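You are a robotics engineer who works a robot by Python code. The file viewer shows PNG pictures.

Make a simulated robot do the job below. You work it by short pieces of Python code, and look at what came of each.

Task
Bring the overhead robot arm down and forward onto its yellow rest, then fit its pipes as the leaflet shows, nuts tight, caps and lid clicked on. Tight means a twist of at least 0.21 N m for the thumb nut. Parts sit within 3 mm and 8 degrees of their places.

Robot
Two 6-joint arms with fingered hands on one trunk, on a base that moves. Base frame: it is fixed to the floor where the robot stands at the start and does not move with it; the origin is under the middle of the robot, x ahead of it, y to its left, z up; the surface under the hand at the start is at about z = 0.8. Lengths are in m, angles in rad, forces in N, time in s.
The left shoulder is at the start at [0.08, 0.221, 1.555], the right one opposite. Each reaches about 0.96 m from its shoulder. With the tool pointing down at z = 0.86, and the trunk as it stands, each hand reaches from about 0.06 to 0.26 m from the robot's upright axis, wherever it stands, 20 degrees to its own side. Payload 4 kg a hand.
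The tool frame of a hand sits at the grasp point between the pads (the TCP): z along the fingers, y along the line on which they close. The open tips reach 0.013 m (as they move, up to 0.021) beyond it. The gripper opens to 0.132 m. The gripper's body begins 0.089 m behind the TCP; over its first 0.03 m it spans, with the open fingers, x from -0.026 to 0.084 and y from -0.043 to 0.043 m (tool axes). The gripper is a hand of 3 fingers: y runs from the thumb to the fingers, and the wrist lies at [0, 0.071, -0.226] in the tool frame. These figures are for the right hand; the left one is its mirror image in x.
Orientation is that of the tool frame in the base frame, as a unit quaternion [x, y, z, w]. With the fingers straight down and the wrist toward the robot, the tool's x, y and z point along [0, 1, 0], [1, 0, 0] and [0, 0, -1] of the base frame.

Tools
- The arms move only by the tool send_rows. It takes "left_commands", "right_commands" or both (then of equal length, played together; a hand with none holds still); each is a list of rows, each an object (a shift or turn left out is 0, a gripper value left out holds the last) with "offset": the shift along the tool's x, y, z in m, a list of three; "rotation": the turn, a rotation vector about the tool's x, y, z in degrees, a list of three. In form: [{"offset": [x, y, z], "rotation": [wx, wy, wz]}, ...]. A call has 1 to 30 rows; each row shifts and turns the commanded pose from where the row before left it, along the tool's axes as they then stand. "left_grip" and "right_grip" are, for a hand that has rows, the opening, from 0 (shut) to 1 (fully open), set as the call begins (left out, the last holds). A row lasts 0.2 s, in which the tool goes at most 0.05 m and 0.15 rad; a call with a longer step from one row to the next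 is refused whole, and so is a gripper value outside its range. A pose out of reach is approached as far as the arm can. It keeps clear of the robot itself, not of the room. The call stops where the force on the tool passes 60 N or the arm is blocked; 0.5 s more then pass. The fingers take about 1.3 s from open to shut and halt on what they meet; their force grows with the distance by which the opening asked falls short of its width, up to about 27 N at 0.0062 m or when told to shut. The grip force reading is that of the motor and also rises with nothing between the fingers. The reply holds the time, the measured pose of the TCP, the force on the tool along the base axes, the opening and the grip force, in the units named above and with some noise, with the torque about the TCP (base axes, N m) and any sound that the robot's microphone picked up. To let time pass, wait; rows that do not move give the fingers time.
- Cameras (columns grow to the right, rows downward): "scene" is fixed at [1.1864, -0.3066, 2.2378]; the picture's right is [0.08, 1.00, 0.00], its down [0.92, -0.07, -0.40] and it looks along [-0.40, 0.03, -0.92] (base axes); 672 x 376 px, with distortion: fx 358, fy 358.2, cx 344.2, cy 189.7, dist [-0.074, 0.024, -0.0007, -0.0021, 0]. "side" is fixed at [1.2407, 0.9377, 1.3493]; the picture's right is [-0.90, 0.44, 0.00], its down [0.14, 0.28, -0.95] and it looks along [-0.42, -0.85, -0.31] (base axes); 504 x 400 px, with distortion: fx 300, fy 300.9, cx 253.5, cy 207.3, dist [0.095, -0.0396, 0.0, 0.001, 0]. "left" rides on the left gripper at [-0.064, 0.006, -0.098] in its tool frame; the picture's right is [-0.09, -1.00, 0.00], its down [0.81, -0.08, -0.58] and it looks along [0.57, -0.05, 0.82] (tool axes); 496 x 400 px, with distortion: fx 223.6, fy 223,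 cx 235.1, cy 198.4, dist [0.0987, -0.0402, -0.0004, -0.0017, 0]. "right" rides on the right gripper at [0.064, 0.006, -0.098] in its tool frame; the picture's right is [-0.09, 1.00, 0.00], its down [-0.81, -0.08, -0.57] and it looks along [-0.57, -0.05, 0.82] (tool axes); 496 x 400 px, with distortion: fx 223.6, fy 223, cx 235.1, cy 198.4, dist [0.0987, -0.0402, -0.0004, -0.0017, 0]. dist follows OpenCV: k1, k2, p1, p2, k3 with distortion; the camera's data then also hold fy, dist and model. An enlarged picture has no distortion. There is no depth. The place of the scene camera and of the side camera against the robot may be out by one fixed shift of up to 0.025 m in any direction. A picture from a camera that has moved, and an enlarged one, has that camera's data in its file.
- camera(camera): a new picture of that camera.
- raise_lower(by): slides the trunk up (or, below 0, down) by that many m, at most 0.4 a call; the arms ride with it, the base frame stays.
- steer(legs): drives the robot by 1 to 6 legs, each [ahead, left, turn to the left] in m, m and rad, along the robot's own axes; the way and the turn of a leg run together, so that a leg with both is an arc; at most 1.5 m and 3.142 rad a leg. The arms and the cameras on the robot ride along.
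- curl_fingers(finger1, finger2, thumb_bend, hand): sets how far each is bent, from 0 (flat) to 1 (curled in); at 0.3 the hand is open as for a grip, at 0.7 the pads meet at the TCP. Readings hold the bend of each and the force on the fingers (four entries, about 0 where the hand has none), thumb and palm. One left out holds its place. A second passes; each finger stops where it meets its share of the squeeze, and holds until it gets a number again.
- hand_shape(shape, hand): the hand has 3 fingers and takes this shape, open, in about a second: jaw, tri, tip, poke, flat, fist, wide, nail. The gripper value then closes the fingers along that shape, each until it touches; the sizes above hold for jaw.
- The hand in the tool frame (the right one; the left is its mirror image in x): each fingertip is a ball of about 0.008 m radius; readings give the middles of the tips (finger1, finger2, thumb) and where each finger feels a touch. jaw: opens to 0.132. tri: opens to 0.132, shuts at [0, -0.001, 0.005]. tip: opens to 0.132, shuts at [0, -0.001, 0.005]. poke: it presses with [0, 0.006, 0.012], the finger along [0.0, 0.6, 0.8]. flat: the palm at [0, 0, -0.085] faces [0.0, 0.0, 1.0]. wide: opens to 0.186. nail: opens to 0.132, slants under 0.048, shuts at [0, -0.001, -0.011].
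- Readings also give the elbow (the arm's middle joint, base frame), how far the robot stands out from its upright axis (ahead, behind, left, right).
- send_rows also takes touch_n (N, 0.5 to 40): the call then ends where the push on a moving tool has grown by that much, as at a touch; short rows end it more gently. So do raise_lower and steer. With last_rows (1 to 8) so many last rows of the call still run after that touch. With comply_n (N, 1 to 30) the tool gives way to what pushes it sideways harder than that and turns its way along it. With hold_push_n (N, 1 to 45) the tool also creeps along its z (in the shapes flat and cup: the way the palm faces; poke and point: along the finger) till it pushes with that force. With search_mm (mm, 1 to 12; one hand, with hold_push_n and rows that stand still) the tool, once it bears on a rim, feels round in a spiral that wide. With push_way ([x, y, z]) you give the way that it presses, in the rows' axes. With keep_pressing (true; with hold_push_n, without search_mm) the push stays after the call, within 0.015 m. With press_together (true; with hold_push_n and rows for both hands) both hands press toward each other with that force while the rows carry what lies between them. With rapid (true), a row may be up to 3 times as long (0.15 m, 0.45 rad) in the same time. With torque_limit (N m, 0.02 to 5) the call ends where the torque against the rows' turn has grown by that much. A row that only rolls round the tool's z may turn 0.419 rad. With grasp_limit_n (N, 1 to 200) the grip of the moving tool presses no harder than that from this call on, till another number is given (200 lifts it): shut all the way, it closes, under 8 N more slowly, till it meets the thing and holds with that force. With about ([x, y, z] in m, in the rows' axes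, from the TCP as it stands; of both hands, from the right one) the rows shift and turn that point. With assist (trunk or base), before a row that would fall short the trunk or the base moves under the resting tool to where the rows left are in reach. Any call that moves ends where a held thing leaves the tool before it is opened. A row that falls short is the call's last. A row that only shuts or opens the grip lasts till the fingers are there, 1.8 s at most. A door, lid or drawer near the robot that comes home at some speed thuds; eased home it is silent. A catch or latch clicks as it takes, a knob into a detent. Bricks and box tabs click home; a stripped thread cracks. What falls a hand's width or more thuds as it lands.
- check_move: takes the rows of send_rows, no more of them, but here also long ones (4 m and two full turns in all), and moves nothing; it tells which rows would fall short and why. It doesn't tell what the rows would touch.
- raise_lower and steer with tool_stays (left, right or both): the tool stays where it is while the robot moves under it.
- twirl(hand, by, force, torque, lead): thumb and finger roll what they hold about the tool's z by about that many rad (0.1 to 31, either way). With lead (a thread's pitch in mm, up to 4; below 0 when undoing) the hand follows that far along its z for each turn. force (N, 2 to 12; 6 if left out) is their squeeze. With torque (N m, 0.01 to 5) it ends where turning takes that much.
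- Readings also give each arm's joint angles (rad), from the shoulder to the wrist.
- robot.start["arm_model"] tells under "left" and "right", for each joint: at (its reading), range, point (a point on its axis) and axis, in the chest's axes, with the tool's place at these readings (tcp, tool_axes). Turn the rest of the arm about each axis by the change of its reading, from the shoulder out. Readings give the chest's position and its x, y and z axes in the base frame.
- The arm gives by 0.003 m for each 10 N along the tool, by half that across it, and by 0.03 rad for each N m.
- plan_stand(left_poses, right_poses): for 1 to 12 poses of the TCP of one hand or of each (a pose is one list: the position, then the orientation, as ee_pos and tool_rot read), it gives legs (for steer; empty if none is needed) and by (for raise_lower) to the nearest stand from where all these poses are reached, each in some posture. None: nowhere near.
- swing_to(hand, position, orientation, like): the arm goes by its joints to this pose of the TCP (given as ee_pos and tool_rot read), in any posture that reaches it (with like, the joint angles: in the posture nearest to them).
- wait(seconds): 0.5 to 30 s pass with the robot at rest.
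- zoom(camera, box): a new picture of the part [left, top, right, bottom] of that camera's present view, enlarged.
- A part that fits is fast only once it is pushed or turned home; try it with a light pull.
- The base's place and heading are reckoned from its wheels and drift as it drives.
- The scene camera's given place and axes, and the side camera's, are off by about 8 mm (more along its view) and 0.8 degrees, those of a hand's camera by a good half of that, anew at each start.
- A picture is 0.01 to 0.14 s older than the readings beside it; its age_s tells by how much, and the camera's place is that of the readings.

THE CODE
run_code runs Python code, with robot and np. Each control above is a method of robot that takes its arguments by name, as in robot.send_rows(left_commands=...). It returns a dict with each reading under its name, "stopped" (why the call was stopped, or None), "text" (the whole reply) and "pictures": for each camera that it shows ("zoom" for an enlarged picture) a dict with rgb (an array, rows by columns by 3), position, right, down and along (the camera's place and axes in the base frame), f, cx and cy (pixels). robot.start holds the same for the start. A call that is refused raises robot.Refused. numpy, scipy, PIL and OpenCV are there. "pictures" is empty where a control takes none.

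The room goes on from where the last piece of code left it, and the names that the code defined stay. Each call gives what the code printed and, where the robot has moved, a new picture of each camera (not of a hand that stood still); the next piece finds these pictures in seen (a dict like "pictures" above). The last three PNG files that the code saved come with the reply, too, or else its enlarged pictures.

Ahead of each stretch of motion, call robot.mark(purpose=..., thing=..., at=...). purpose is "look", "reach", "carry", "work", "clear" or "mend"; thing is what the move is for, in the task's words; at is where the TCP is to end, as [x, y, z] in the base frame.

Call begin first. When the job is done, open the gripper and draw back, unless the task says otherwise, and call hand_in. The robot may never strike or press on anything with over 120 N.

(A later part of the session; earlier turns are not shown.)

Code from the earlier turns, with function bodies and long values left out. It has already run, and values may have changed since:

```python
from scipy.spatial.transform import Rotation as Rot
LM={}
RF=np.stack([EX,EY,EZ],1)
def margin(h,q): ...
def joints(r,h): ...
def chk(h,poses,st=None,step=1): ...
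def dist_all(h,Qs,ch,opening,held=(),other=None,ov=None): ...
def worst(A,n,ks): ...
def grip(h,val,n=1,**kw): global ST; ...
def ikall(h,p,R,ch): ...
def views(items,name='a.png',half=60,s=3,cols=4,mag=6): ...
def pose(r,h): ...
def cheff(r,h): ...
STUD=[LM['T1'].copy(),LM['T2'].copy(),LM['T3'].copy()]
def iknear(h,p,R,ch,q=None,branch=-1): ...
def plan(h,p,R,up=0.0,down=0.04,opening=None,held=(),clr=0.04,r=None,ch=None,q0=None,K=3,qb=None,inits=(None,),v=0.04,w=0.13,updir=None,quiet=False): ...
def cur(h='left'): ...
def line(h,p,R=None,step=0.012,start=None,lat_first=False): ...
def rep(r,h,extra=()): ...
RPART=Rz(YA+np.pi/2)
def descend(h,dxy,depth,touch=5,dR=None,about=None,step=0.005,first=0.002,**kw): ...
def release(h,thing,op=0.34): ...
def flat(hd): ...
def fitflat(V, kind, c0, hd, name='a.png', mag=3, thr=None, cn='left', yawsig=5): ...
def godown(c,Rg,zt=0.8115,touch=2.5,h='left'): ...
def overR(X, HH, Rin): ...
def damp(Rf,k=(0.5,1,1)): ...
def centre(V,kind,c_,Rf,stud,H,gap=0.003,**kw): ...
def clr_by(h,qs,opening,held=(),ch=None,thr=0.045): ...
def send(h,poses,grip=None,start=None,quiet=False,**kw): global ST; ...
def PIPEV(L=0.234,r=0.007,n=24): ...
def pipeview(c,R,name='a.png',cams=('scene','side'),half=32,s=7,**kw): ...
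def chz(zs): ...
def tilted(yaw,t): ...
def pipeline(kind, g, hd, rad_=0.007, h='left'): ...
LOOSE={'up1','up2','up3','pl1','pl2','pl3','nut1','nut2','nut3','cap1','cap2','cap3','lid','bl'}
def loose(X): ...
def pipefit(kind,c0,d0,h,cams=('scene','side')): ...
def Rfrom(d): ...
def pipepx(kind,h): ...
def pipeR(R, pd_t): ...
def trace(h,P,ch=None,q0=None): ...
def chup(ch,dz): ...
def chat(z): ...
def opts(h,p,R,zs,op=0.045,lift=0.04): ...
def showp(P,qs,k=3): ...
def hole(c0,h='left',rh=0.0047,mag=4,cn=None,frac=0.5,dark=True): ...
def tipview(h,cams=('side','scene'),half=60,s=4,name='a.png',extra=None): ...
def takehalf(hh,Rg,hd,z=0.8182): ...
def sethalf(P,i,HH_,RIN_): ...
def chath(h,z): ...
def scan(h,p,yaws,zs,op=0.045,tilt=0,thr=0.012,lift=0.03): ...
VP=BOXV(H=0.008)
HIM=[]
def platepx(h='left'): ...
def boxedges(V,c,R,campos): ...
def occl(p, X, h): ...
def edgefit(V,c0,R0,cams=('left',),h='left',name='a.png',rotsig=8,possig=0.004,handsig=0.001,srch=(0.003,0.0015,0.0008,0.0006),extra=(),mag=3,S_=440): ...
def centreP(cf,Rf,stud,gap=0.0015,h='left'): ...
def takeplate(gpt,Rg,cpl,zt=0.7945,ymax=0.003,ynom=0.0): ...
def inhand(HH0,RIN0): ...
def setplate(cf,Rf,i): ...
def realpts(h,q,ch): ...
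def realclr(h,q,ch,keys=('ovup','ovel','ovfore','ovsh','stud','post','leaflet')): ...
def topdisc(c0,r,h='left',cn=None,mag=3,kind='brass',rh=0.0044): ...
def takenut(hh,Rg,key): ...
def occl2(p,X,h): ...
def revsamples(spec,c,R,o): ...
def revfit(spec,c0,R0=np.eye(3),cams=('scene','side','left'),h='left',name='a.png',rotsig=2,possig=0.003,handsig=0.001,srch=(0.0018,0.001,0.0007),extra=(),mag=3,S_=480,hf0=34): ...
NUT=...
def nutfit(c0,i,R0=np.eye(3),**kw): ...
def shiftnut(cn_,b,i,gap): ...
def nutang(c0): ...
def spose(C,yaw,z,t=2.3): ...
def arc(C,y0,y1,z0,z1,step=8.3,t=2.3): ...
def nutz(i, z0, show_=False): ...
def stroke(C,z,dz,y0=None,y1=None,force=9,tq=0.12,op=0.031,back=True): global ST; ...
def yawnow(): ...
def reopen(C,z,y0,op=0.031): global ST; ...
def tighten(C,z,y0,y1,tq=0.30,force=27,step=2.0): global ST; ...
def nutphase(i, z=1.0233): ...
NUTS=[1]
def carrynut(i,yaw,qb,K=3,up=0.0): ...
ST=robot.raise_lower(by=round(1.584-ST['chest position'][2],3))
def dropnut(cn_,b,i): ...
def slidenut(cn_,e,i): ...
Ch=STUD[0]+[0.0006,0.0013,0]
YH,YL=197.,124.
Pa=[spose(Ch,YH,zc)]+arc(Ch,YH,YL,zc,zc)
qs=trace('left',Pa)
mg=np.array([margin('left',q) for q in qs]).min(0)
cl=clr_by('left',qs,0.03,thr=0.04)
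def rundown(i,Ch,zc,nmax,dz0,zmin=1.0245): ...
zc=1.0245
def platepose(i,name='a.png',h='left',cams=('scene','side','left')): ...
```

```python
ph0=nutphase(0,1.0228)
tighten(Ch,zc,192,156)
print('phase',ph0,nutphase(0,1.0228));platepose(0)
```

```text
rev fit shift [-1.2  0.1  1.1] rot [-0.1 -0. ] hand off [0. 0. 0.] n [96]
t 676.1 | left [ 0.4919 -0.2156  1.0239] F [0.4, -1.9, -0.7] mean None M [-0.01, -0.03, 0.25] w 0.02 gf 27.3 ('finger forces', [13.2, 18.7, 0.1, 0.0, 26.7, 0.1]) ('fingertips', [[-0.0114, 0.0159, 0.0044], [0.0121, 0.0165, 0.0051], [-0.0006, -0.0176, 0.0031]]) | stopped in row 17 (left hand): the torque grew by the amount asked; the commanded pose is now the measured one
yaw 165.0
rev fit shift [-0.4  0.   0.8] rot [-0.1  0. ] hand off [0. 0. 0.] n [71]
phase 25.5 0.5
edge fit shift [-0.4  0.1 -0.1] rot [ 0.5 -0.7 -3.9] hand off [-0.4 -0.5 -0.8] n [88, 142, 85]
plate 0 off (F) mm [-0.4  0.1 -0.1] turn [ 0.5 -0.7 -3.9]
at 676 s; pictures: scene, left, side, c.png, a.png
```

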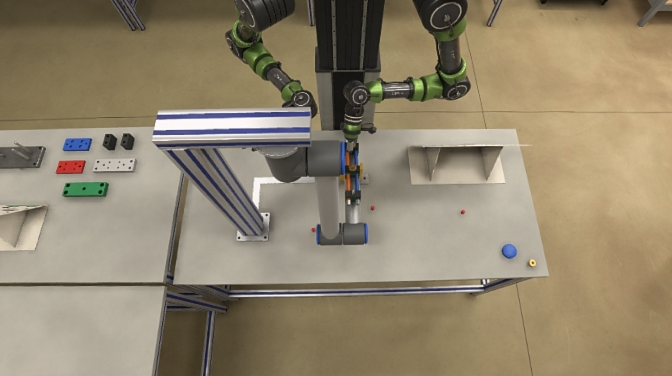

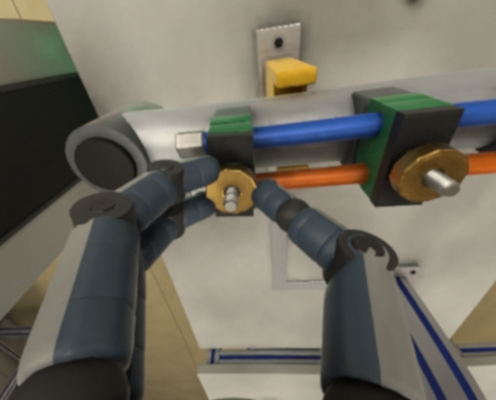

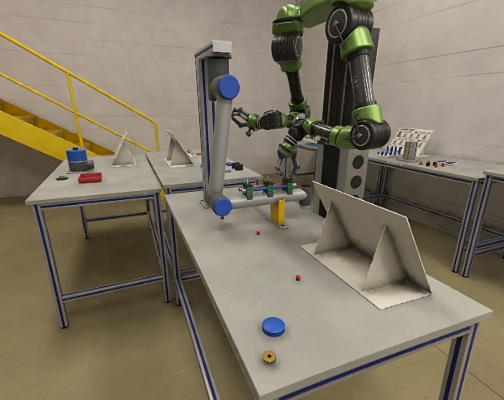

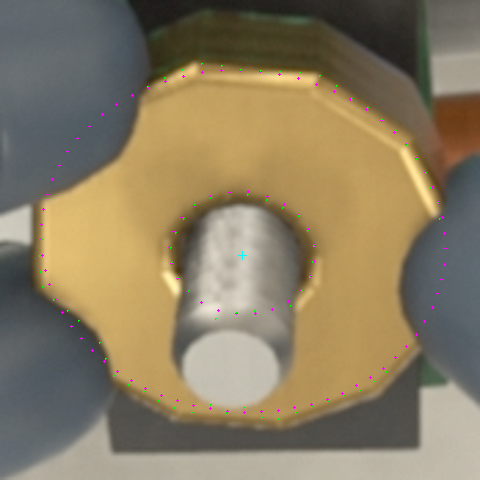

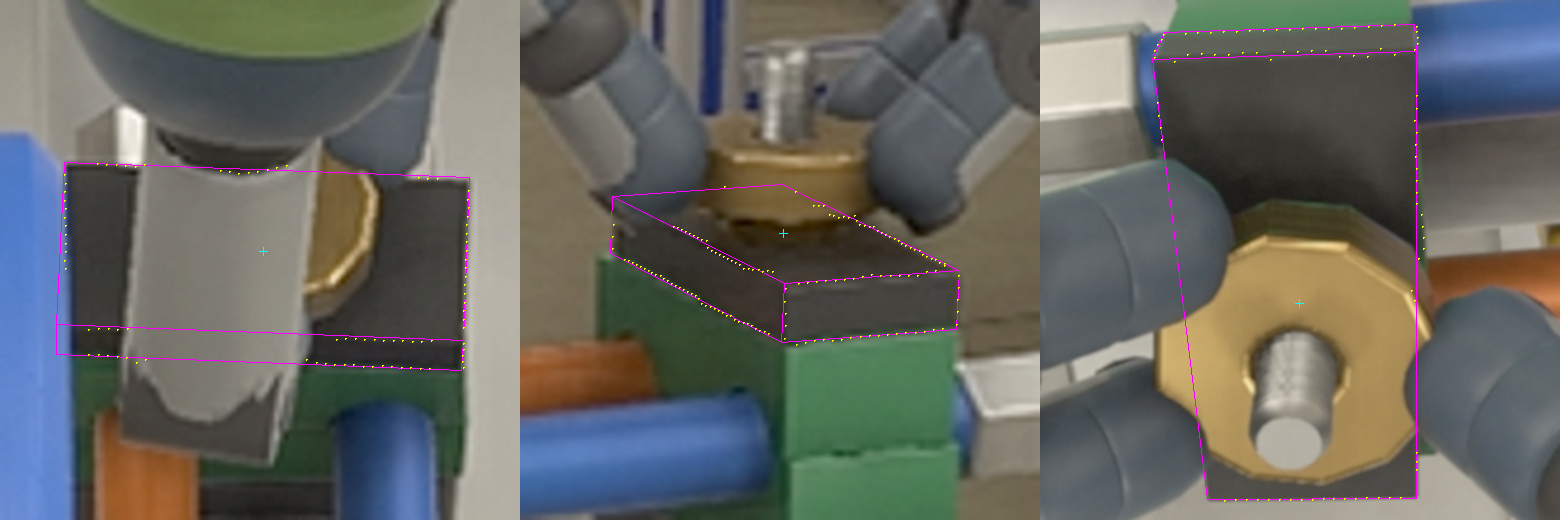

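```python
robot.mark(purpose='clear',thing='thumb nut',at=(cur('left')[0]+[0,0,0.03]).round(3).tolist())
grip('left',0.042/0.132,n=2);NUTS.append(0)
platepose(0);platepose(1,name='b.png');print('phase',nutphase(0,1.0228))
chN=cheff(ST,'left');zN=ST['chest position'][2];chR=cheff(ST,'right');print(zN)
gn=np.r_[LM['nut3'][:2],0.8150]
for z in(1.28,1.26,1.24):
    for yw in(232,238):
        for t in(2,1):
            ch=chath('left',z);c=[q for q in ikall('left',gn,tilted(yw,t),ch) if q[4]<0]
            if c:print(z,yw,t,c[0].round(2),{k:v for k,v in clr_by('left',[c[0]],0.042,ch=ch,thr=0.06).items() if v[2]!='finger'})
    A,n,ks,_,_=dist_all('right',joints(ST,'right')[None],chath('right',z),0.03);print('right',z,worst(A,n,ks))
```

```text
t 677.5 | left [ 0.4921 -0.2159  1.0235] F [-0.8, -0.5, -0.6] mean [-0.4, -0.54, 0.08] M [0.01, 0.02, -0.02] w 0.0415 gf 0.0 ('finger forces', [0.1, 0.1, 0.1, 0.0, 0.0, 0.0]) ('fingertips', [[-0.0122, 0.0283, 0.004], [0.0122, 0.0285, 0.0063], [-0.0001, -0.0295, 0.004]]) | 
edge fit shift [-0.4  0.1  0.1] rot [ 0.4 -0.8 -3.9] hand off [ 1.  -0.7 -0.7] n [100, 158, 114]
plate 0 off (F) mm [-0.4  0.1  0.1] turn [ 0.4 -0.8 -3.9]
edge fit shift [-0.7  0.5 -0. ] rot [-0.2  0.  -1. ] hand off [ 1.5 -1.5 -1.7] n [141, 157, 149]
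plate 1 off (F) mm [-0.7  0.4 -0. ] turn [-0.2  0.  -1. ]
rev fit shift [ 0.8 -0.   1.5] rot [-0.1  0. ] hand off [0. 0. 0.] n [92]
phase 1.0
1.5822
1.28 232 2 [ 0.75  1.07  0.35 -0.2  -0.78 -2.83] {}
1.28 232 1 [ 0.74  1.02  0.45 -0.2  -0.81 -2.83] {'leaflet': (0.057, 0, 'upper')}
1.28 238 1 [ 0.73  1.04  0.4  -0.29 -0.81 -2.67] {}
right 1.28 (0.057, 0, 'finger', 'post')
1.26 232 2 [ 0.74  1.02  0.51 -0.18 -0.88 -2.85] {'leaflet': (0.041, 0, 'upper')}
1.26 232 1 [ 0.74  0.99  0.57 -0.18 -0.89 -2.86] {'leaflet': (0.034, 0, 'upper')}
1.26 238 2 [ 0.74  1.03  0.47 -0.27 -0.89 -2.71] {'leaflet': (0.046, 0, 'upper')}
1.26 238 1 [ 0.73  1.    0.54 -0.27 -0.91 -2.71] {'leaflet': (0.038, 0, 'upper')}
right 1.26 (0.057, 0, 'finger', 'post')
1.24 232 2 [ 0.74  1.    0.6  -0.17 -0.96 -2.87] {'leaflet': (0.019, 0, 'upper')}
1.24 232 1 [ 0.74  0.97  0.65 -0.17 -0.96 -2.87] {'leaflet': (0.013, 0, 'upper')}
1.24 238 2 [ 0.74  1.01  0.58 -0.25 -0.97 -2.73] {'leaflet': (0.022, 0, 'upper')}
1.24 238 1 [ 0.73  0.99  0.62 -0.26 -0.98 -2.73] {'leaflet': (0.016, 0, 'upper')}
right 1.24 (0.041, 0, 'cam', 'table')
at 678 s; pictures: scene, left, side, a.png, b.png, c.png
```

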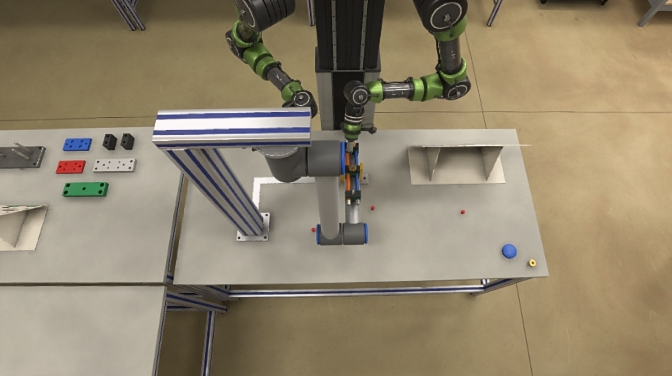

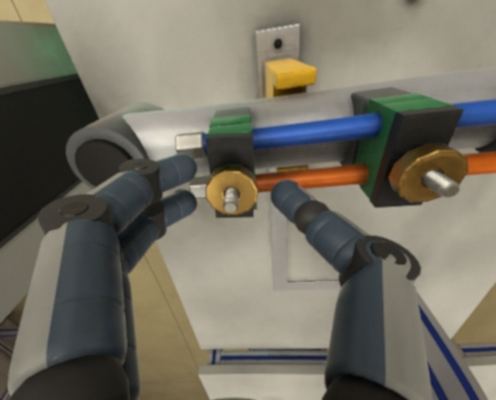

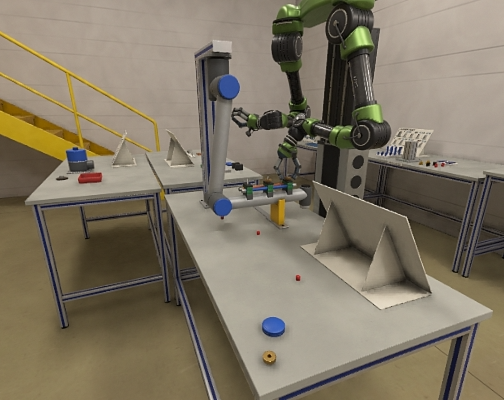

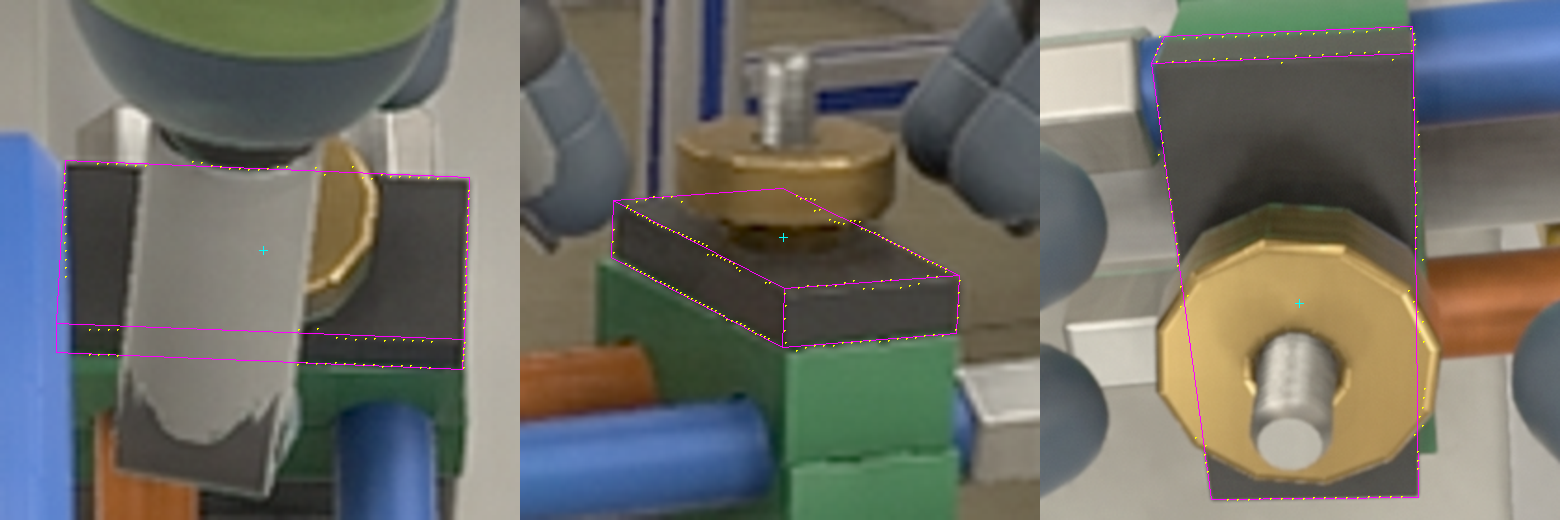

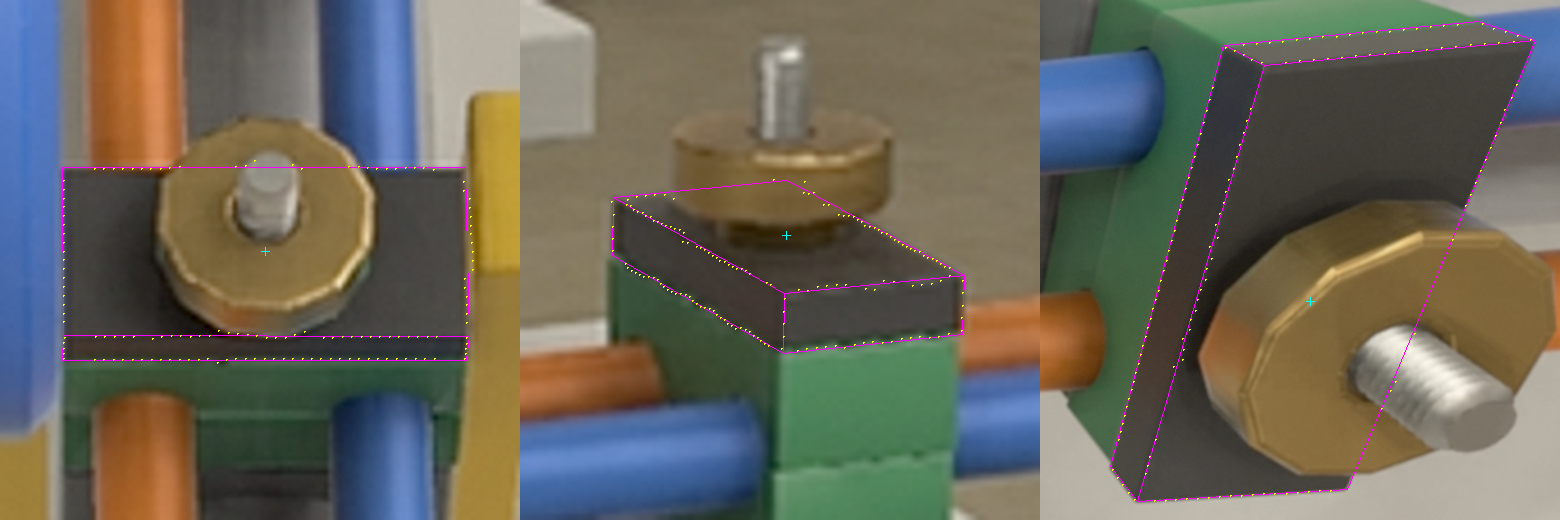

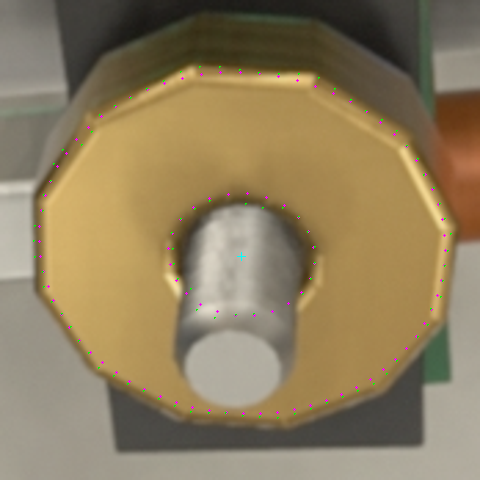

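```python
Rn=tilted(236,1.8);dzT=1.26-zN
P,qs=plan('left',gn+[0,0,-dzT],Rn,up=0.03,down=0.0,opening=0.042,clr=0.05,qb=np.array([0.74,1.03,0.47,-0.27,-0.89,-2.71]),v=0.048,w=0.12,K=3)
cl=clr_by('left',qs,0.042,thr=0.05);print(cl);showp(P,qs,2);print(chk('left',P,st=cur('left')))
```

```text
rows 21 len 0.87 free (0.02, 1, 'finger', 'stud') all (0.018, 0, 'finger', 'nuts') margin [0.49 0.67 0.14 2.26 0.2  0.14] |j6|min 0.89 qend [ 0.74  1.02  0.5  -0.24 -0.89 -2.76] zmax 1.137
{'stud': (0.021, 0, 'finger'), 'stack': (0.03, 0, 'finger'), 'pipes': (0.042, 0, 'finger'), 'nuts': (0.018, 0, 'finger')}
   [ 0.492 -0.216  1.049] [-1.38 -0.48  2.29 -0.6  -1.53 -2.03] tilt 2 yaw 165
   [ 0.549 -0.17   1.087] [-1.05 -0.43  2.38 -0.54 -1.66 -2.31] tilt 8 yaw 174
   [ 0.601 -0.101  1.12 ] [-0.65 -0.35  2.43 -0.48 -1.78 -2.6 ] tilt 15 yaw -175
   [ 0.657 -0.028  1.13 ] [-0.29 -0.23  2.37 -0.46 -1.81 -2.8 ] tilt 18 yaw -163
   [0.717 0.041 1.121] [-0.04 -0.09  2.19 -0.48 -1.75 -2.86] tilt 20 yaw -152
   [0.773 0.113 1.11 ] [ 0.16  0.06  1.99 -0.49 -1.67 -2.86] tilt 20 yaw -143
   [0.822 0.192 1.108] [ 0.33  0.23  1.76 -0.45 -1.59 -2.86] tilt 18 yaw -136
   [0.868 0.272 1.113] [ 0.48  0.42  1.51 -0.38 -1.5  -2.86] tilt 16 yaw -131
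   [0.913 0.352 1.118] [ 0.59  0.62  1.2  -0.32 -1.34 -2.84] tilt 12 yaw -128
   [0.954 0.433 1.126] [ 0.68  0.85  0.8  -0.27 -1.09 -2.79] tilt 6 yaw -126
   [0.969 0.481 1.137] [ 0.74  1.02  0.5  -0.24 -0.89 -2.76] tilt 2 yaw -124
   [0.969 0.481 1.137] [ 0.74  1.02  0.5  -0.24 -0.89 -2.76] tilt 2 yaw -124
every row is in reach
at 678 s; pictures: scene, side
```

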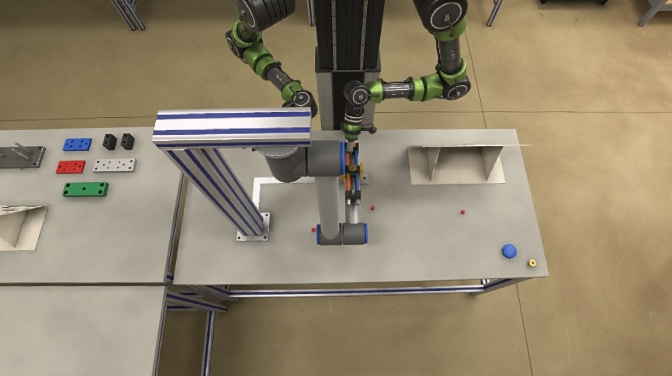

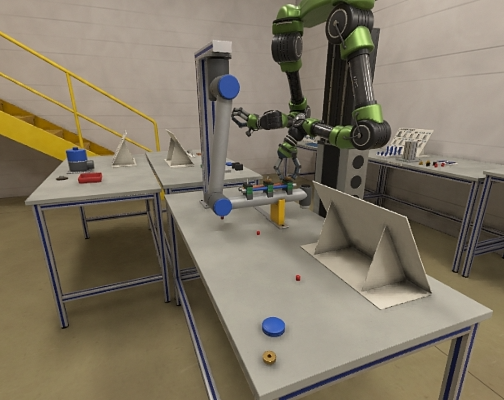

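```python
robot.mark(purpose='reach',thing='thumb nut',at=gn.round(3).tolist())
send('left',P)
p1,R1=cur('left');print(ST['chest position'],joints(ST,'left'))
if not ST['stopped']:
    d=max(0.836-p1[2],1.272-ST['chest position'][2])
    ST=robot.raise_lower(by=round(d,3));rep(ST,'left');print(ST['chest position'],pose(ST,'right')[0],ST['right_contact_force'])
    cN,_=revfit(NUT[:4],LM['nut3'],cams=('left',),rotsig=0.3,possig=0.002,srch=(0.003,0.0018,0.001));print(cN-LM['nut3'],cur('left')[0])
    HIM.clear();hh=hole(LM['nut3'],rh=0.0047);print(hh-LM['nut3'])
    print(clr_by('left',[joints(ST,'left')],0.042,thr=0.08))
```

```text
t 683.1 | left [0.9641 0.4847 1.1355] F [0.1, 0.1, -0.1] mean None M [0.02, 0.0, 0.01] w 0.0416 gf 0.1 | 
   at [0.9648 0.4838 1.1356] err [-4.   2.9 -1.6] mm [-0.02  0.1   0.33] deg
[0.3106, -0.2075, 1.5828] [ 0.745  0.986  0.571 -0.229 -0.925 -2.768]
t 687.4 | left [0.966  0.4844 0.8375] F [0.5, -0.5, 0.0] mean None M [-0.03, 0.0, -0.01] w 0.0416 gf 0.1 | 
[0.3095, -0.2076, 1.2837] [ 0.6308 -0.5496  0.9827] [0.8, 0.5, -0.2]
rev fit shift [-1.7  2.3  3.2] rot [-0.  -0.1] hand off [0. 0. 0.] n [145]
[-0.0017  0.0023  0.0032] [0.9652 0.4848 0.8377]
[-0.0009  0.0014  0.    ]
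{'table': (0.023, 0, 'finger'), 'leaflet': (0.054, 0, 'upper'), 'loose': (0.015, 0, 'finger')}
at 687 s; pictures: scene, right, left, side, a.png
```

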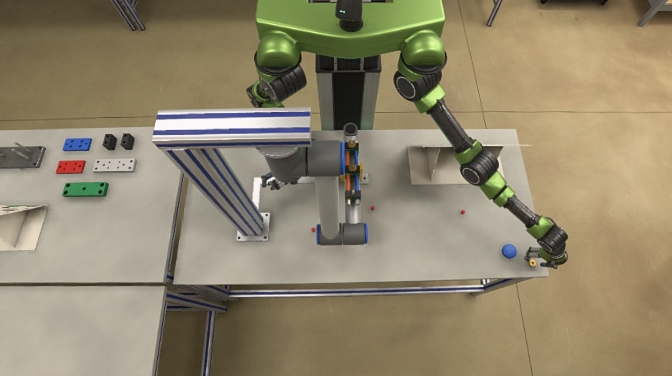

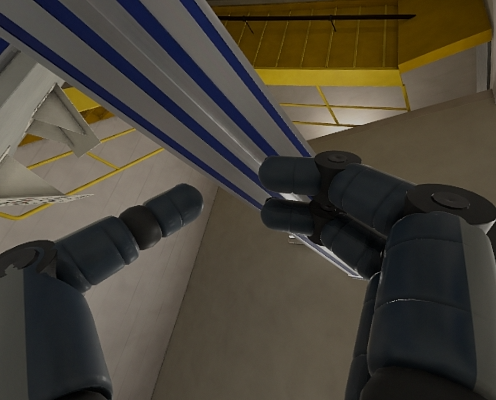

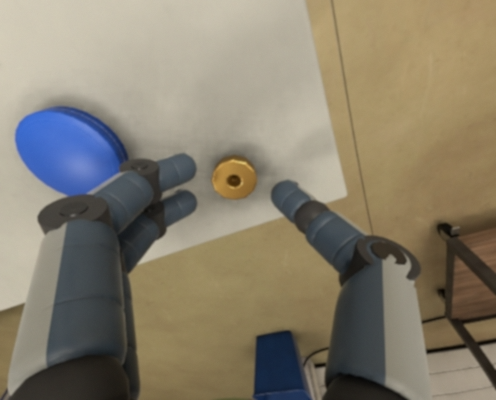

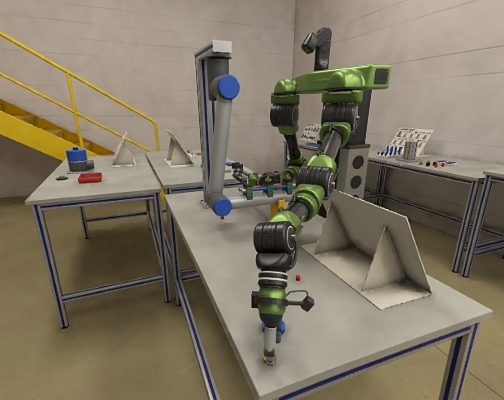

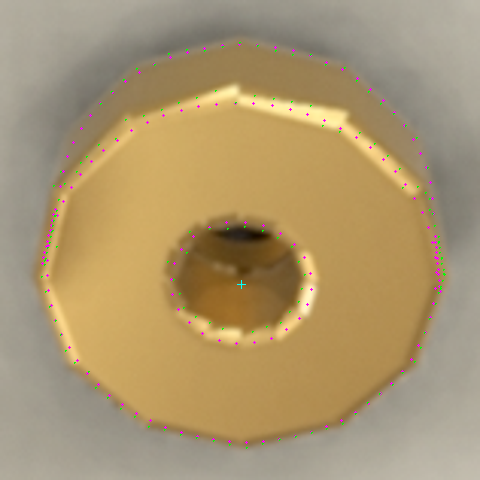

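```python
p0,R0=cur('left');send('left',line('left',np.r_[hh[:2],p0[2]-0.003],Rn,step=0.003,start=(p0,R0)),start=(p0,R0))
p1,R1=cur('left');HIM.clear();h2=hole(hh,rh=0.0047);print('nut vs tcp',(h2-p1).round(4))
if np.linalg.norm((h2-p1)[:2])<0.0035:
    ST=robot.raise_lower(by=round(0.811-p1[2],3),touch_n=2.0);rep(ST,'left',('touch',));print(ST['chest position'])
    p1,R1=cur('left');h2=hole(hh,rh=0.0047);e=R1.T@(h2-p1);print(p1,'hole in tool',e)
    if p1[2]<0.8185 and np.linalg.norm(e[:2])<0.0035:
        grip('left',0,n=2,grasp_limit_n=10);print(ST.get('left_touch'))
        p1,R1=cur('left');cN,RN=revfit(NUT,h2,rotsig=1,srch=(0.002,0.001,0.0007));print('in tool',R1.T@(cN-p1),R1.T@(hole(h2,rh=0.0047)-p1));LOOSE.discard('nut3')
```

```text
t 688.2 | left [0.9674 0.4803 0.8338] F [-0.5, 0.1, 0.1] mean None M [0.02, 0.02, -0.02] w 0.0416 gf 0.0 | 
   at [0.9684 0.4812 0.8339] err [ 0.5 -1.1 -0.8] mm [-0.19 -0.19 -0.17] deg
nut vs tcp [-0.0001  0.0006 -0.0185]
t 690.2 | left [0.9677 0.4807 0.815 ] F [-0.5, -0.7, 1.2] mean None M [0.02, 0.01, -0.01] w 0.0407 gf 0.1 ('touch', [None, None, [-0.0037, -0.0314, 0.0157]]) | stopped: the force on the tool changed by as much as was asked; the commanded pose is now the measured one
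[0.3108, -0.2076, 1.2655]
[0.9674 0.4813 0.8158] hole in tool [-0.0008 -0.0002  0.0004]
t 691.6 | left [0.9676 0.4807 0.8148] F [-0.1, 0.3, 0.1] mean [0.4, 0.1, 1.0] M [0.01, -0.01, -0.01] w 0.0197 gf 7.4 ('finger forces', [2.9, 4.9, 0.1, 0.0, 8.7, 0.0]) ('fingertips', [[-0.0122, 0.0181, 0.0051], [0.0121, 0.0188, 0.0052], [0.0006, -0.0194, 0.0046]]) | 
[[-0.008, 0.0128, 0.0052], [0.009, 0.0142, 0.0064], [0.0011, -0.0137, 0.0061]]
rev fit shift [ 0.5 -2.3  0.2] rot [-0.5 -0.8] hand off [-1.8  0.7  0.3] n [85, 52, 121]
in tool [0.0009 0.0015 0.    ] [-0.0009  0.0019  0.0002]
at 692 s; pictures: scene, right, left, side, a.png
```

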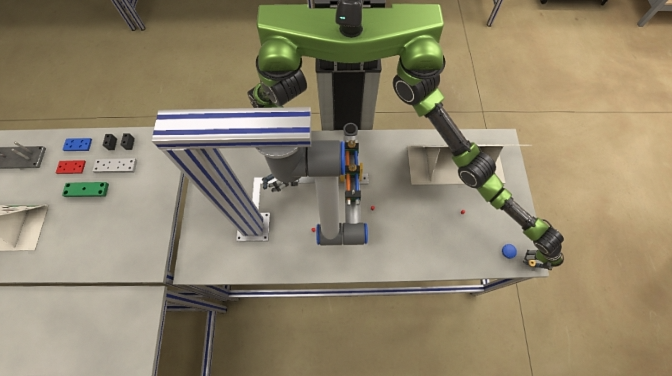

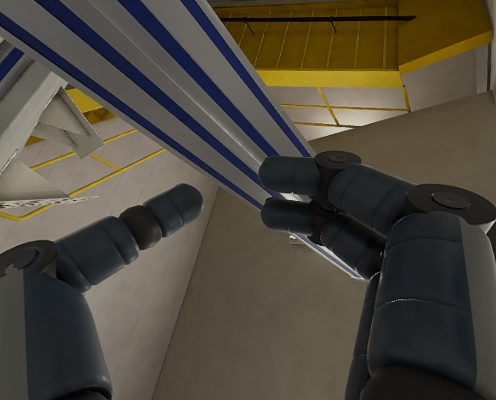

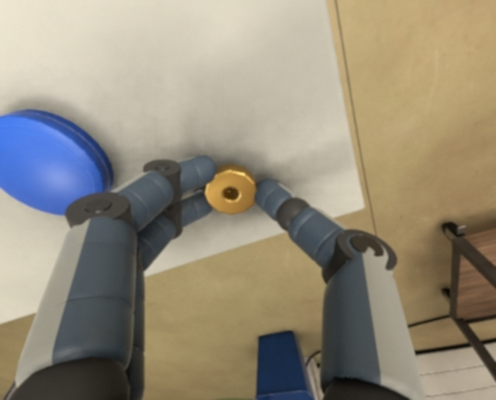

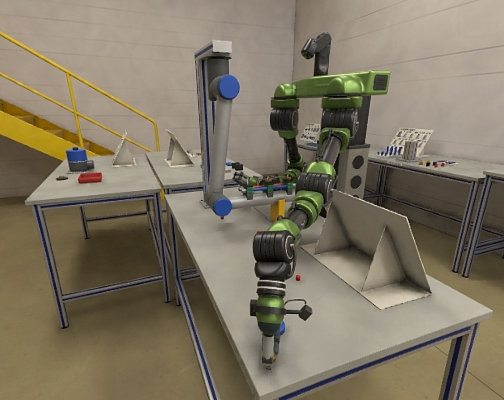

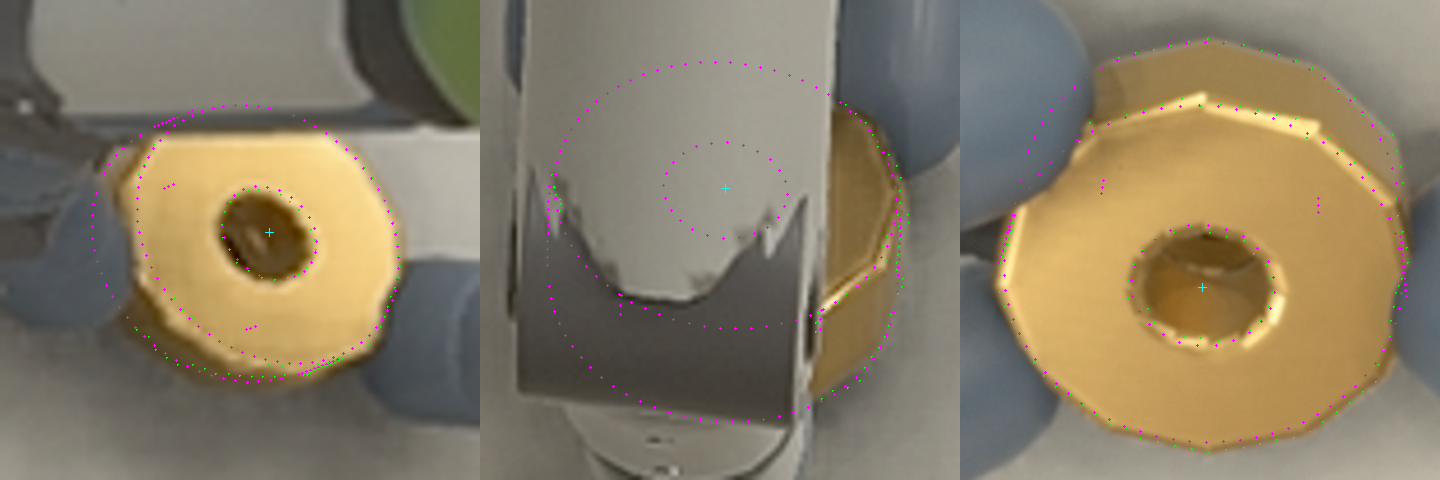

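```python
HHN=np.array([-0.0003,0.0017,-0.0003])
robot.mark(purpose='carry',thing='thumb nut',at=np.r_[STUD[2][:2],1.028].round(3).tolist())
ST=robot.raise_lower(by=round(1.584-ST['chest position'][2],3));rep(ST,'left',('finger forces','touch'))
ch=cheff(ST,'left')
for yw in(215,222,228):
    q=iknear('left',*spose(STUD[2],yw,1.026),ch,np.array([-0.8,-0.1,2.0,-0.6,-1.6,-1.7]));print(yw,q.round(2),clr_by('left',[q],0.033,thr=0.05))
P,cl,mg=carrynut(2,220,np.array([-0.8,-0.1,2.0,-0.6,-1.6,-1.7]))
if ST['left_width']>0.018 and all(v[0]>0.02 or k=='stud' for k,v in cl.items()) and mg>0.03:
    send('left',P);print(ST['left_finger forces'],ST.get('left_touch'))
    p1,R1=cur('left');cn_,Rn_,b=nutfit(p1+R1@HHN,2);print('kin',(RF.T@(p1+R1@HHN-STUD[2])*1000).round(1))
```

```text
t 696.1 | left [0.9669 0.4809 1.1332] F [0.0, -0.1, -0.4] mean None M [0.0, 0.0, 0.02] w 0.0195 gf 9.9 ('finger forces', [4.2, 5.9, 0.0, 0.0, 9.7, 0.1]) ('touch', [[-0.0079, 0.0127, 0.0055], [0.0088, 0.0133, 0.0061], [0.0006, -0.0131, 0.005]]) | 
215 [-0.79 -0.07  1.89 -0.66 -1.7  -1.81] {'ovup': (0.049, 0, 'wrist'), 'stud': (0.013, 0, 'finger'), 'stack': (0.005, 0, 'finger'), 'pipes': (0.019, 0, 'finger'), 'nuts': (0.046, 0, 'finger')}
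222 [-0.79 -0.05  1.87 -0.67 -1.78 -1.72] {'ovup': (0.043, 0, 'wrist'), 'stud': (0.013, 0, 'finger'), 'stack': (0.004, 0, 'finger'), 'pipes': (0.019, 0, 'finger'), 'nuts': (0.048, 0, 'finger')}
228 [-0.79 -0.04  1.86 -0.68 -1.84 -1.64] {'ovup': (0.036, 0, 'wrist'), 'stud': (0.013, 0, 'finger'), 'stack': (0.003, 0, 'finger'), 'pipes': (0.019, 0, 'finger')}
rows 20 len 0.77 free (0.011, 40, 'held', 'stud') all (-0.001, 19, 'held', 'stud') margin [1.08 1.02 0.35 2.17 0.16 0.24] |j6|min 0.99 qend [-0.79 -0.04  1.95 -0.68 -1.82 -1.8 ] zmax 1.129
{'ovsh': (0.034, 17, 'wrist'), 'ovup': (0.041, 18, 'wrist'), 'stud': (-0.001, 19, 'held'), 'stack': (0.024, 19, 'held'), 'pipes': (0.041, 19, 'held')}
   [0.965 0.46  1.129] [ 0.72  0.92  0.69 -0.23 -0.99 -2.76] tilt 3 yaw -124
   [0.943 0.381 1.119] [ 0.63  0.69  1.08 -0.28 -1.22 -2.73] tilt 5 yaw -124
   [0.913 0.304 1.116] [ 0.53  0.51  1.39 -0.33 -1.39 -2.69] tilt 7 yaw -124
   [0.883 0.226 1.113] [ 0.42  0.34  1.64 -0.38 -1.49 -2.63] tilt 6 yaw -125
   [0.852 0.149 1.111] [ 0.27  0.19  1.84 -0.45 -1.56 -2.55] tilt 5 yaw -126
   [0.816 0.074 1.114] [ 0.1   0.04  2.03 -0.51 -1.6  -2.44] tilt 2 yaw -129
   [0.776 0.001 1.118] [-0.11 -0.09  2.18 -0.58 -1.64 -2.3 ] tilt 1 yaw -132
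   [ 0.746 -0.075  1.111] [-0.35 -0.14  2.2  -0.64 -1.7  -2.14] tilt 3 yaw -135
   [ 0.723 -0.152  1.089] [-0.58 -0.1   2.11 -0.67 -1.77 -1.98] tilt 2 yaw -138
   [ 0.692 -0.225  1.07 ] [-0.79 -0.04  1.99 -0.69 -1.85 -1.84] tilt 2 yaw -141
   [ 0.691 -0.226  1.054] [-0.79 -0.04  1.95 -0.68 -1.82 -1.8 ] tilt 2 yaw -140
t 701.4 | left [ 0.6896 -0.227   1.0529] F [0.0, 0.4, 0.1] mean None M [-0.02, 0.0, -0.04] w 0.0196 gf 10.0 | 
   at [ 0.6895 -0.2274  1.0537] err [-1.8 -1.3 -0. ] mm [ 0.    0.08 -0.12] deg
[3.9, 7.8, 0.0, 0.0, 10.8, 0.1] [[-0.0082, 0.0118, 0.0052], [0.0091, 0.0135, 0.0053], [0.0009, -0.0128, 0.0038]]
rev fit shift [ 1.1 -0.5  0.8] rot [0.9 0.3] hand off [-0.7  1.1 -0. ] n [107, 93, 116]
bottom of nut vs tip (F) mm [-0.7 -1.7  5.8] axis [ 0.007 -0.015  1.   ]
kin [-1.7 -1.4 19. ]
at 701 s; pictures: scene, right, left, side, a.png
```

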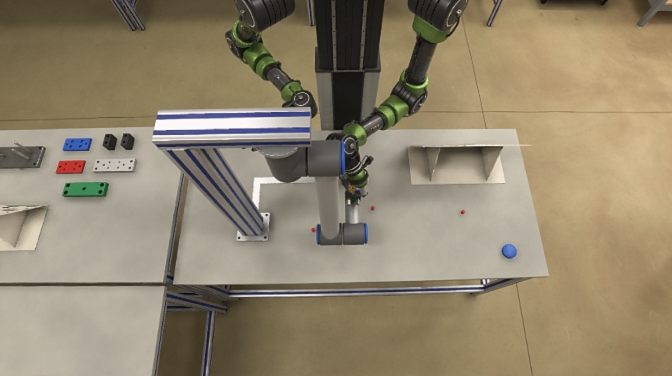

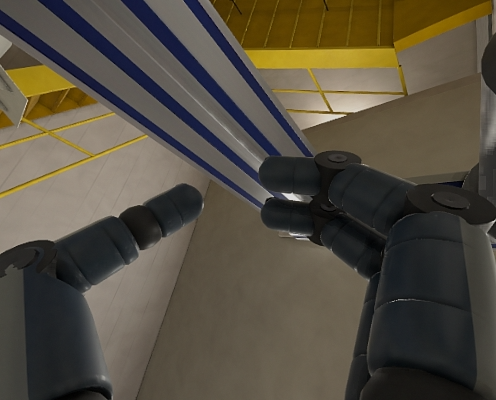

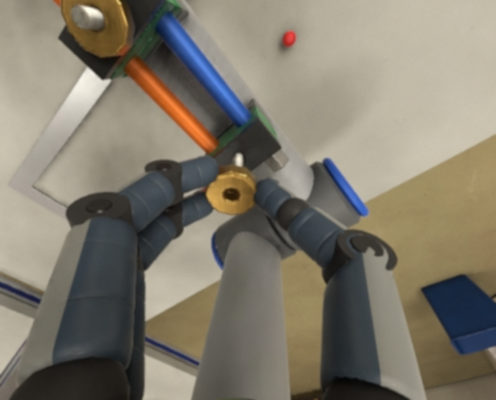

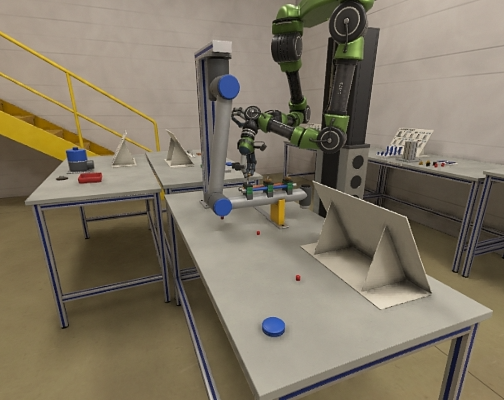

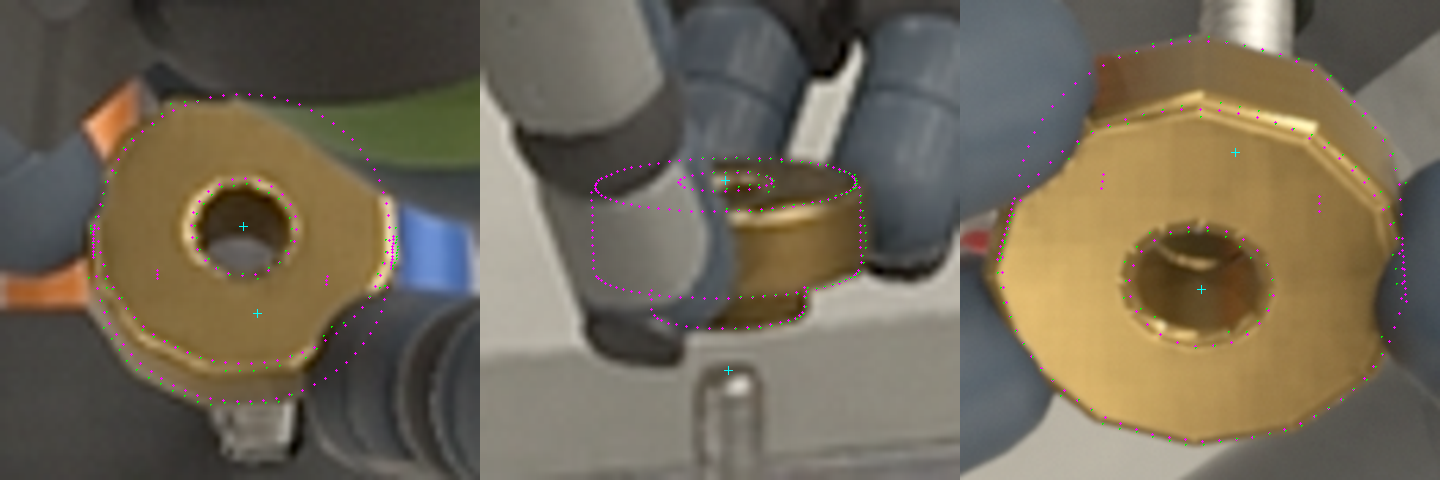

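```python
cn_,Rn_,b=shiftnut(cn_,b,2,0.002);e=b-STUD[2]
if np.linalg.norm(e[:2])<0.0017:
    cn_,b,cH=slidenut(cn_,e*[0.9,0.9,1],2)
```

```text
t 702.1 | left [ 0.6911 -0.2253  1.0507] F [0.9, -1.2, -0.5] mean None M [0.01, 0.05, -0.03] w 0.0196 gf 10.2 | 
   at [ 0.6926 -0.226   1.0511] err [ 2.3 -0.2  1.2] mm [-0.05 -0.13  0.  ] deg
rev fit shift [-1.1 -0.3 -0.9] rot [0.7 0.8] hand off [0.6 1.  0.4] n [103, 93, 116]
bottom of nut vs tip (F) mm [ 1.1 -0.5  2.3] axis [ 0.015 -0.012  1.   ]
t 705.0 | left [ 0.69   -0.2246  1.0288] F [1.7, -1.3, 0.5] mean None M [0.03, 0.0, -0.01] w 0.0203 gf 9.9 | stopped in row 11 (left hand): the force on the tool changed by as much as was asked; the commanded pose now lies on the row's line, as far along as the tool got
   at [ 0.69   -0.2247  1.0288] err [-1.5  0.7  3.5] mm [ 0.08  0.08 -0.02] deg
   went down 22.3 mm
[4.0, 8.4, 0.1, 0.0, 10.9, 0.0] [[-0.0078, 0.0117, 0.0036], [0.0091, 0.0137, 0.0051], [0.0008, -0.0128, 0.004]]
rev fit shift [-0.1  0.7 -0.5] rot [ 0.6 -0.3] hand off [-0.2 -0.1  0.1] n [100, 89, 93]
bottom of nut vs tip (F) mm [  0.2   0.7 -20.5] axis [-0.005 -0.011  1.   ]
gap to plate mm 5.588450345939355 nut top 1.0285873571659958 tcp [ 0.69   -0.2247  1.0288]
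rev fit shift [-1.3  1.8  2.6] rot [-0. -0.] hand off [0. 0. 0.] n [111]
by hand camera [-0.0012  0.0023 -0.0039] [-0.001   0.0011 -0.0024]
at 705 s; pictures: scene, left, side, a.png, b.png, c.png
```

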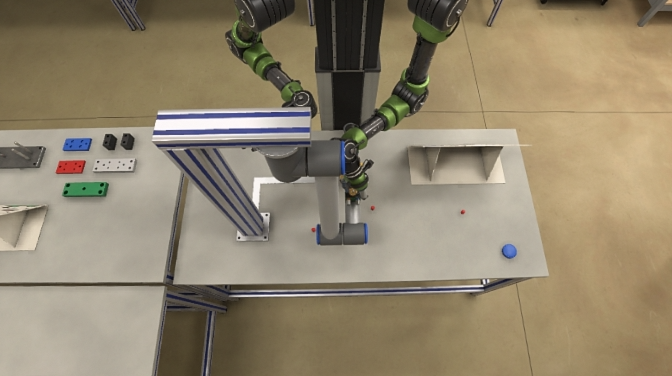

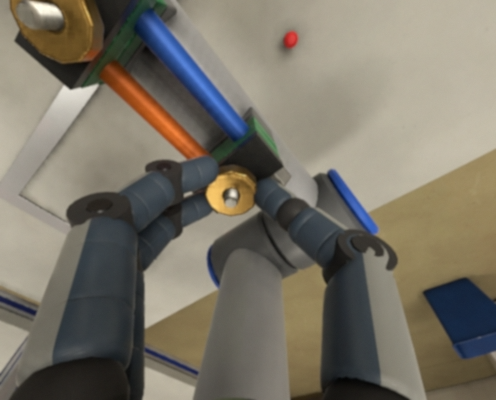

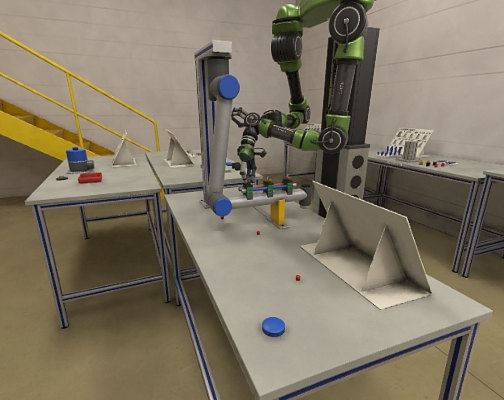

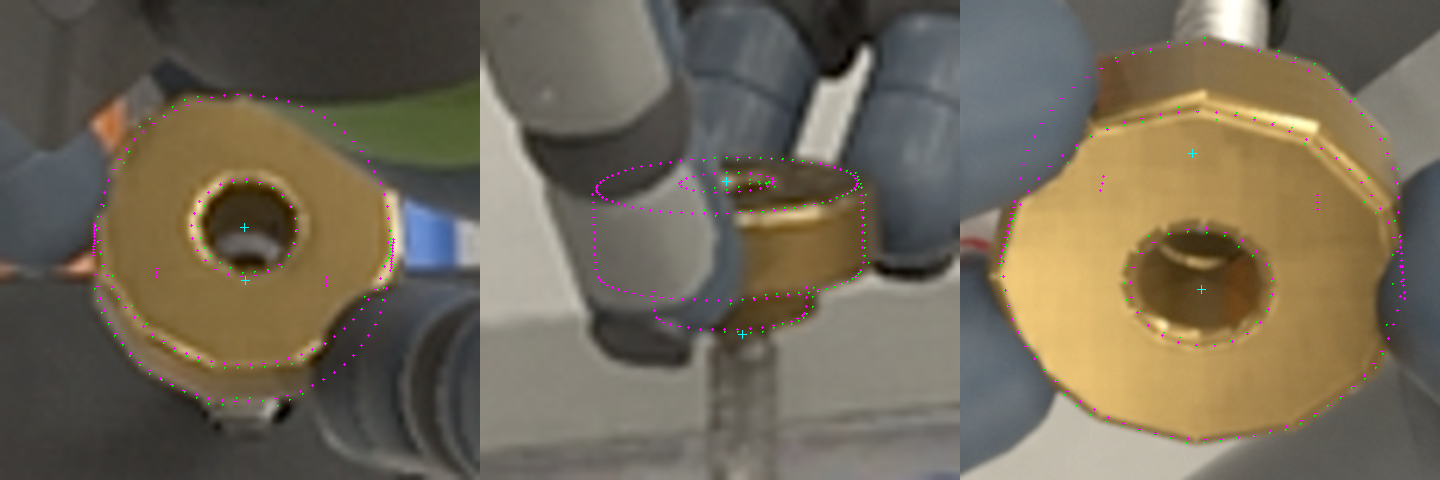

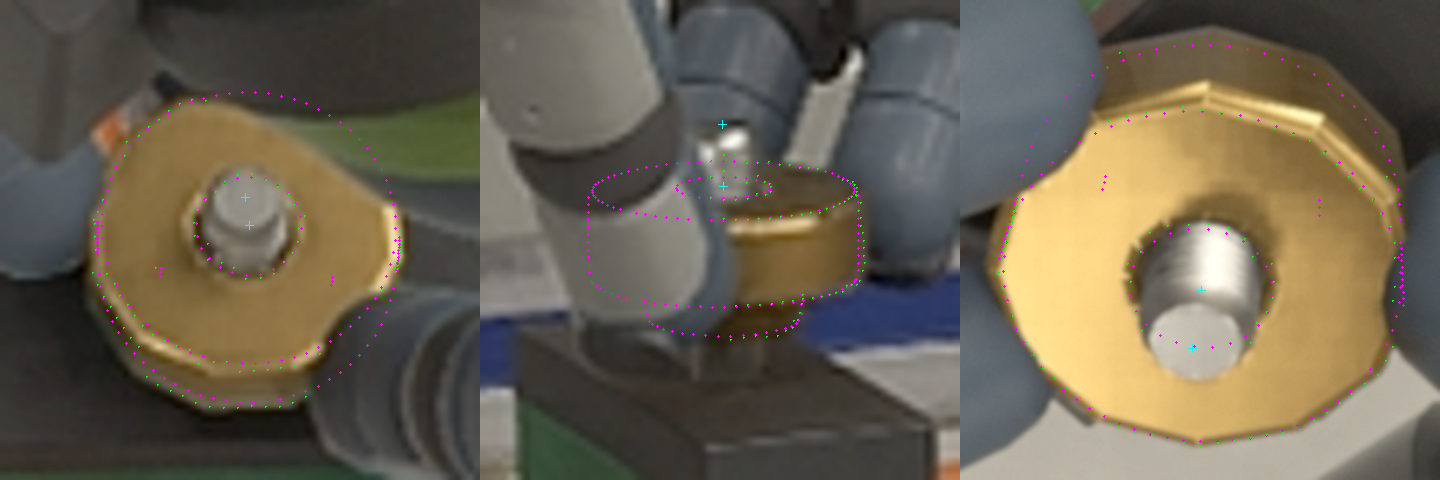

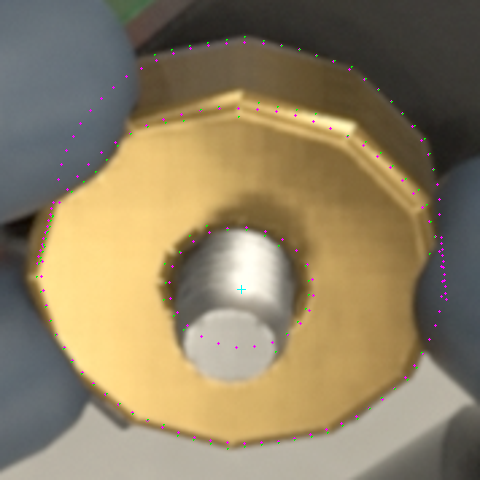

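```python
import inspect
print(cur('left'), yawnow(), STUD, NUTS, YH, YL)
```

```text
(array([ 0.69  , -0.2247,  1.0288]), array([[ 0.641 , -0.7669, -0.0312],
       [-0.7676, -0.6405, -0.0251],
       [-0.0008,  0.04  , -0.9992]])) 219.86725604197784 [array([ 0.4902, -0.2152,  1.0351]), array([ 0.59  , -0.221 ,  1.0351]), array([ 0.6898, -0.2269,  1.0351])] [1, 0] 197.0 124.0
at 705 s; pictures: none, as the robot has not moved
```

```python
Ch=STUD[2][:2]+np.array([-0.0003,0.0012]);print(Ch, spose(Ch,220,1.0286)[0]-cur('left')[0])
A=arc(Ch,220,155,1.0286,1.0286)+arc(Ch,155,226,1.0245,1.0245)
qs=trace('left',A);print(np.array([margin('left',q) for q in qs]).min(0).round(2));print(clr_by('left',qs,0.033))
print(qs[[0,7,-1]].round(2))
print(chk('left',A))
```

```text
[ 0.6895 -0.2257] [ 0.0002 -0.0004 -0.0002]
[1.08 0.96 0.55 2.19 0.2  0.16]
{'ovup': (0.04, 16, 'wrist'), 'stud': (0.013, 7, 'finger'), 'stack': (0.002, 16, 'finger'), 'pipes': (0.017, 14, 'finger'), 'nuts': (0.041, 12, 'finger')}
[[-0.78 -0.08  1.91 -0.65 -1.67 -1.87]
 [-0.66 -0.19  2.02 -0.18 -1.19 -2.84]
 [-0.78 -0.04  1.86 -0.68 -1.81 -1.67]]
every row is in reach
at 705 s; pictures: scene, side
```

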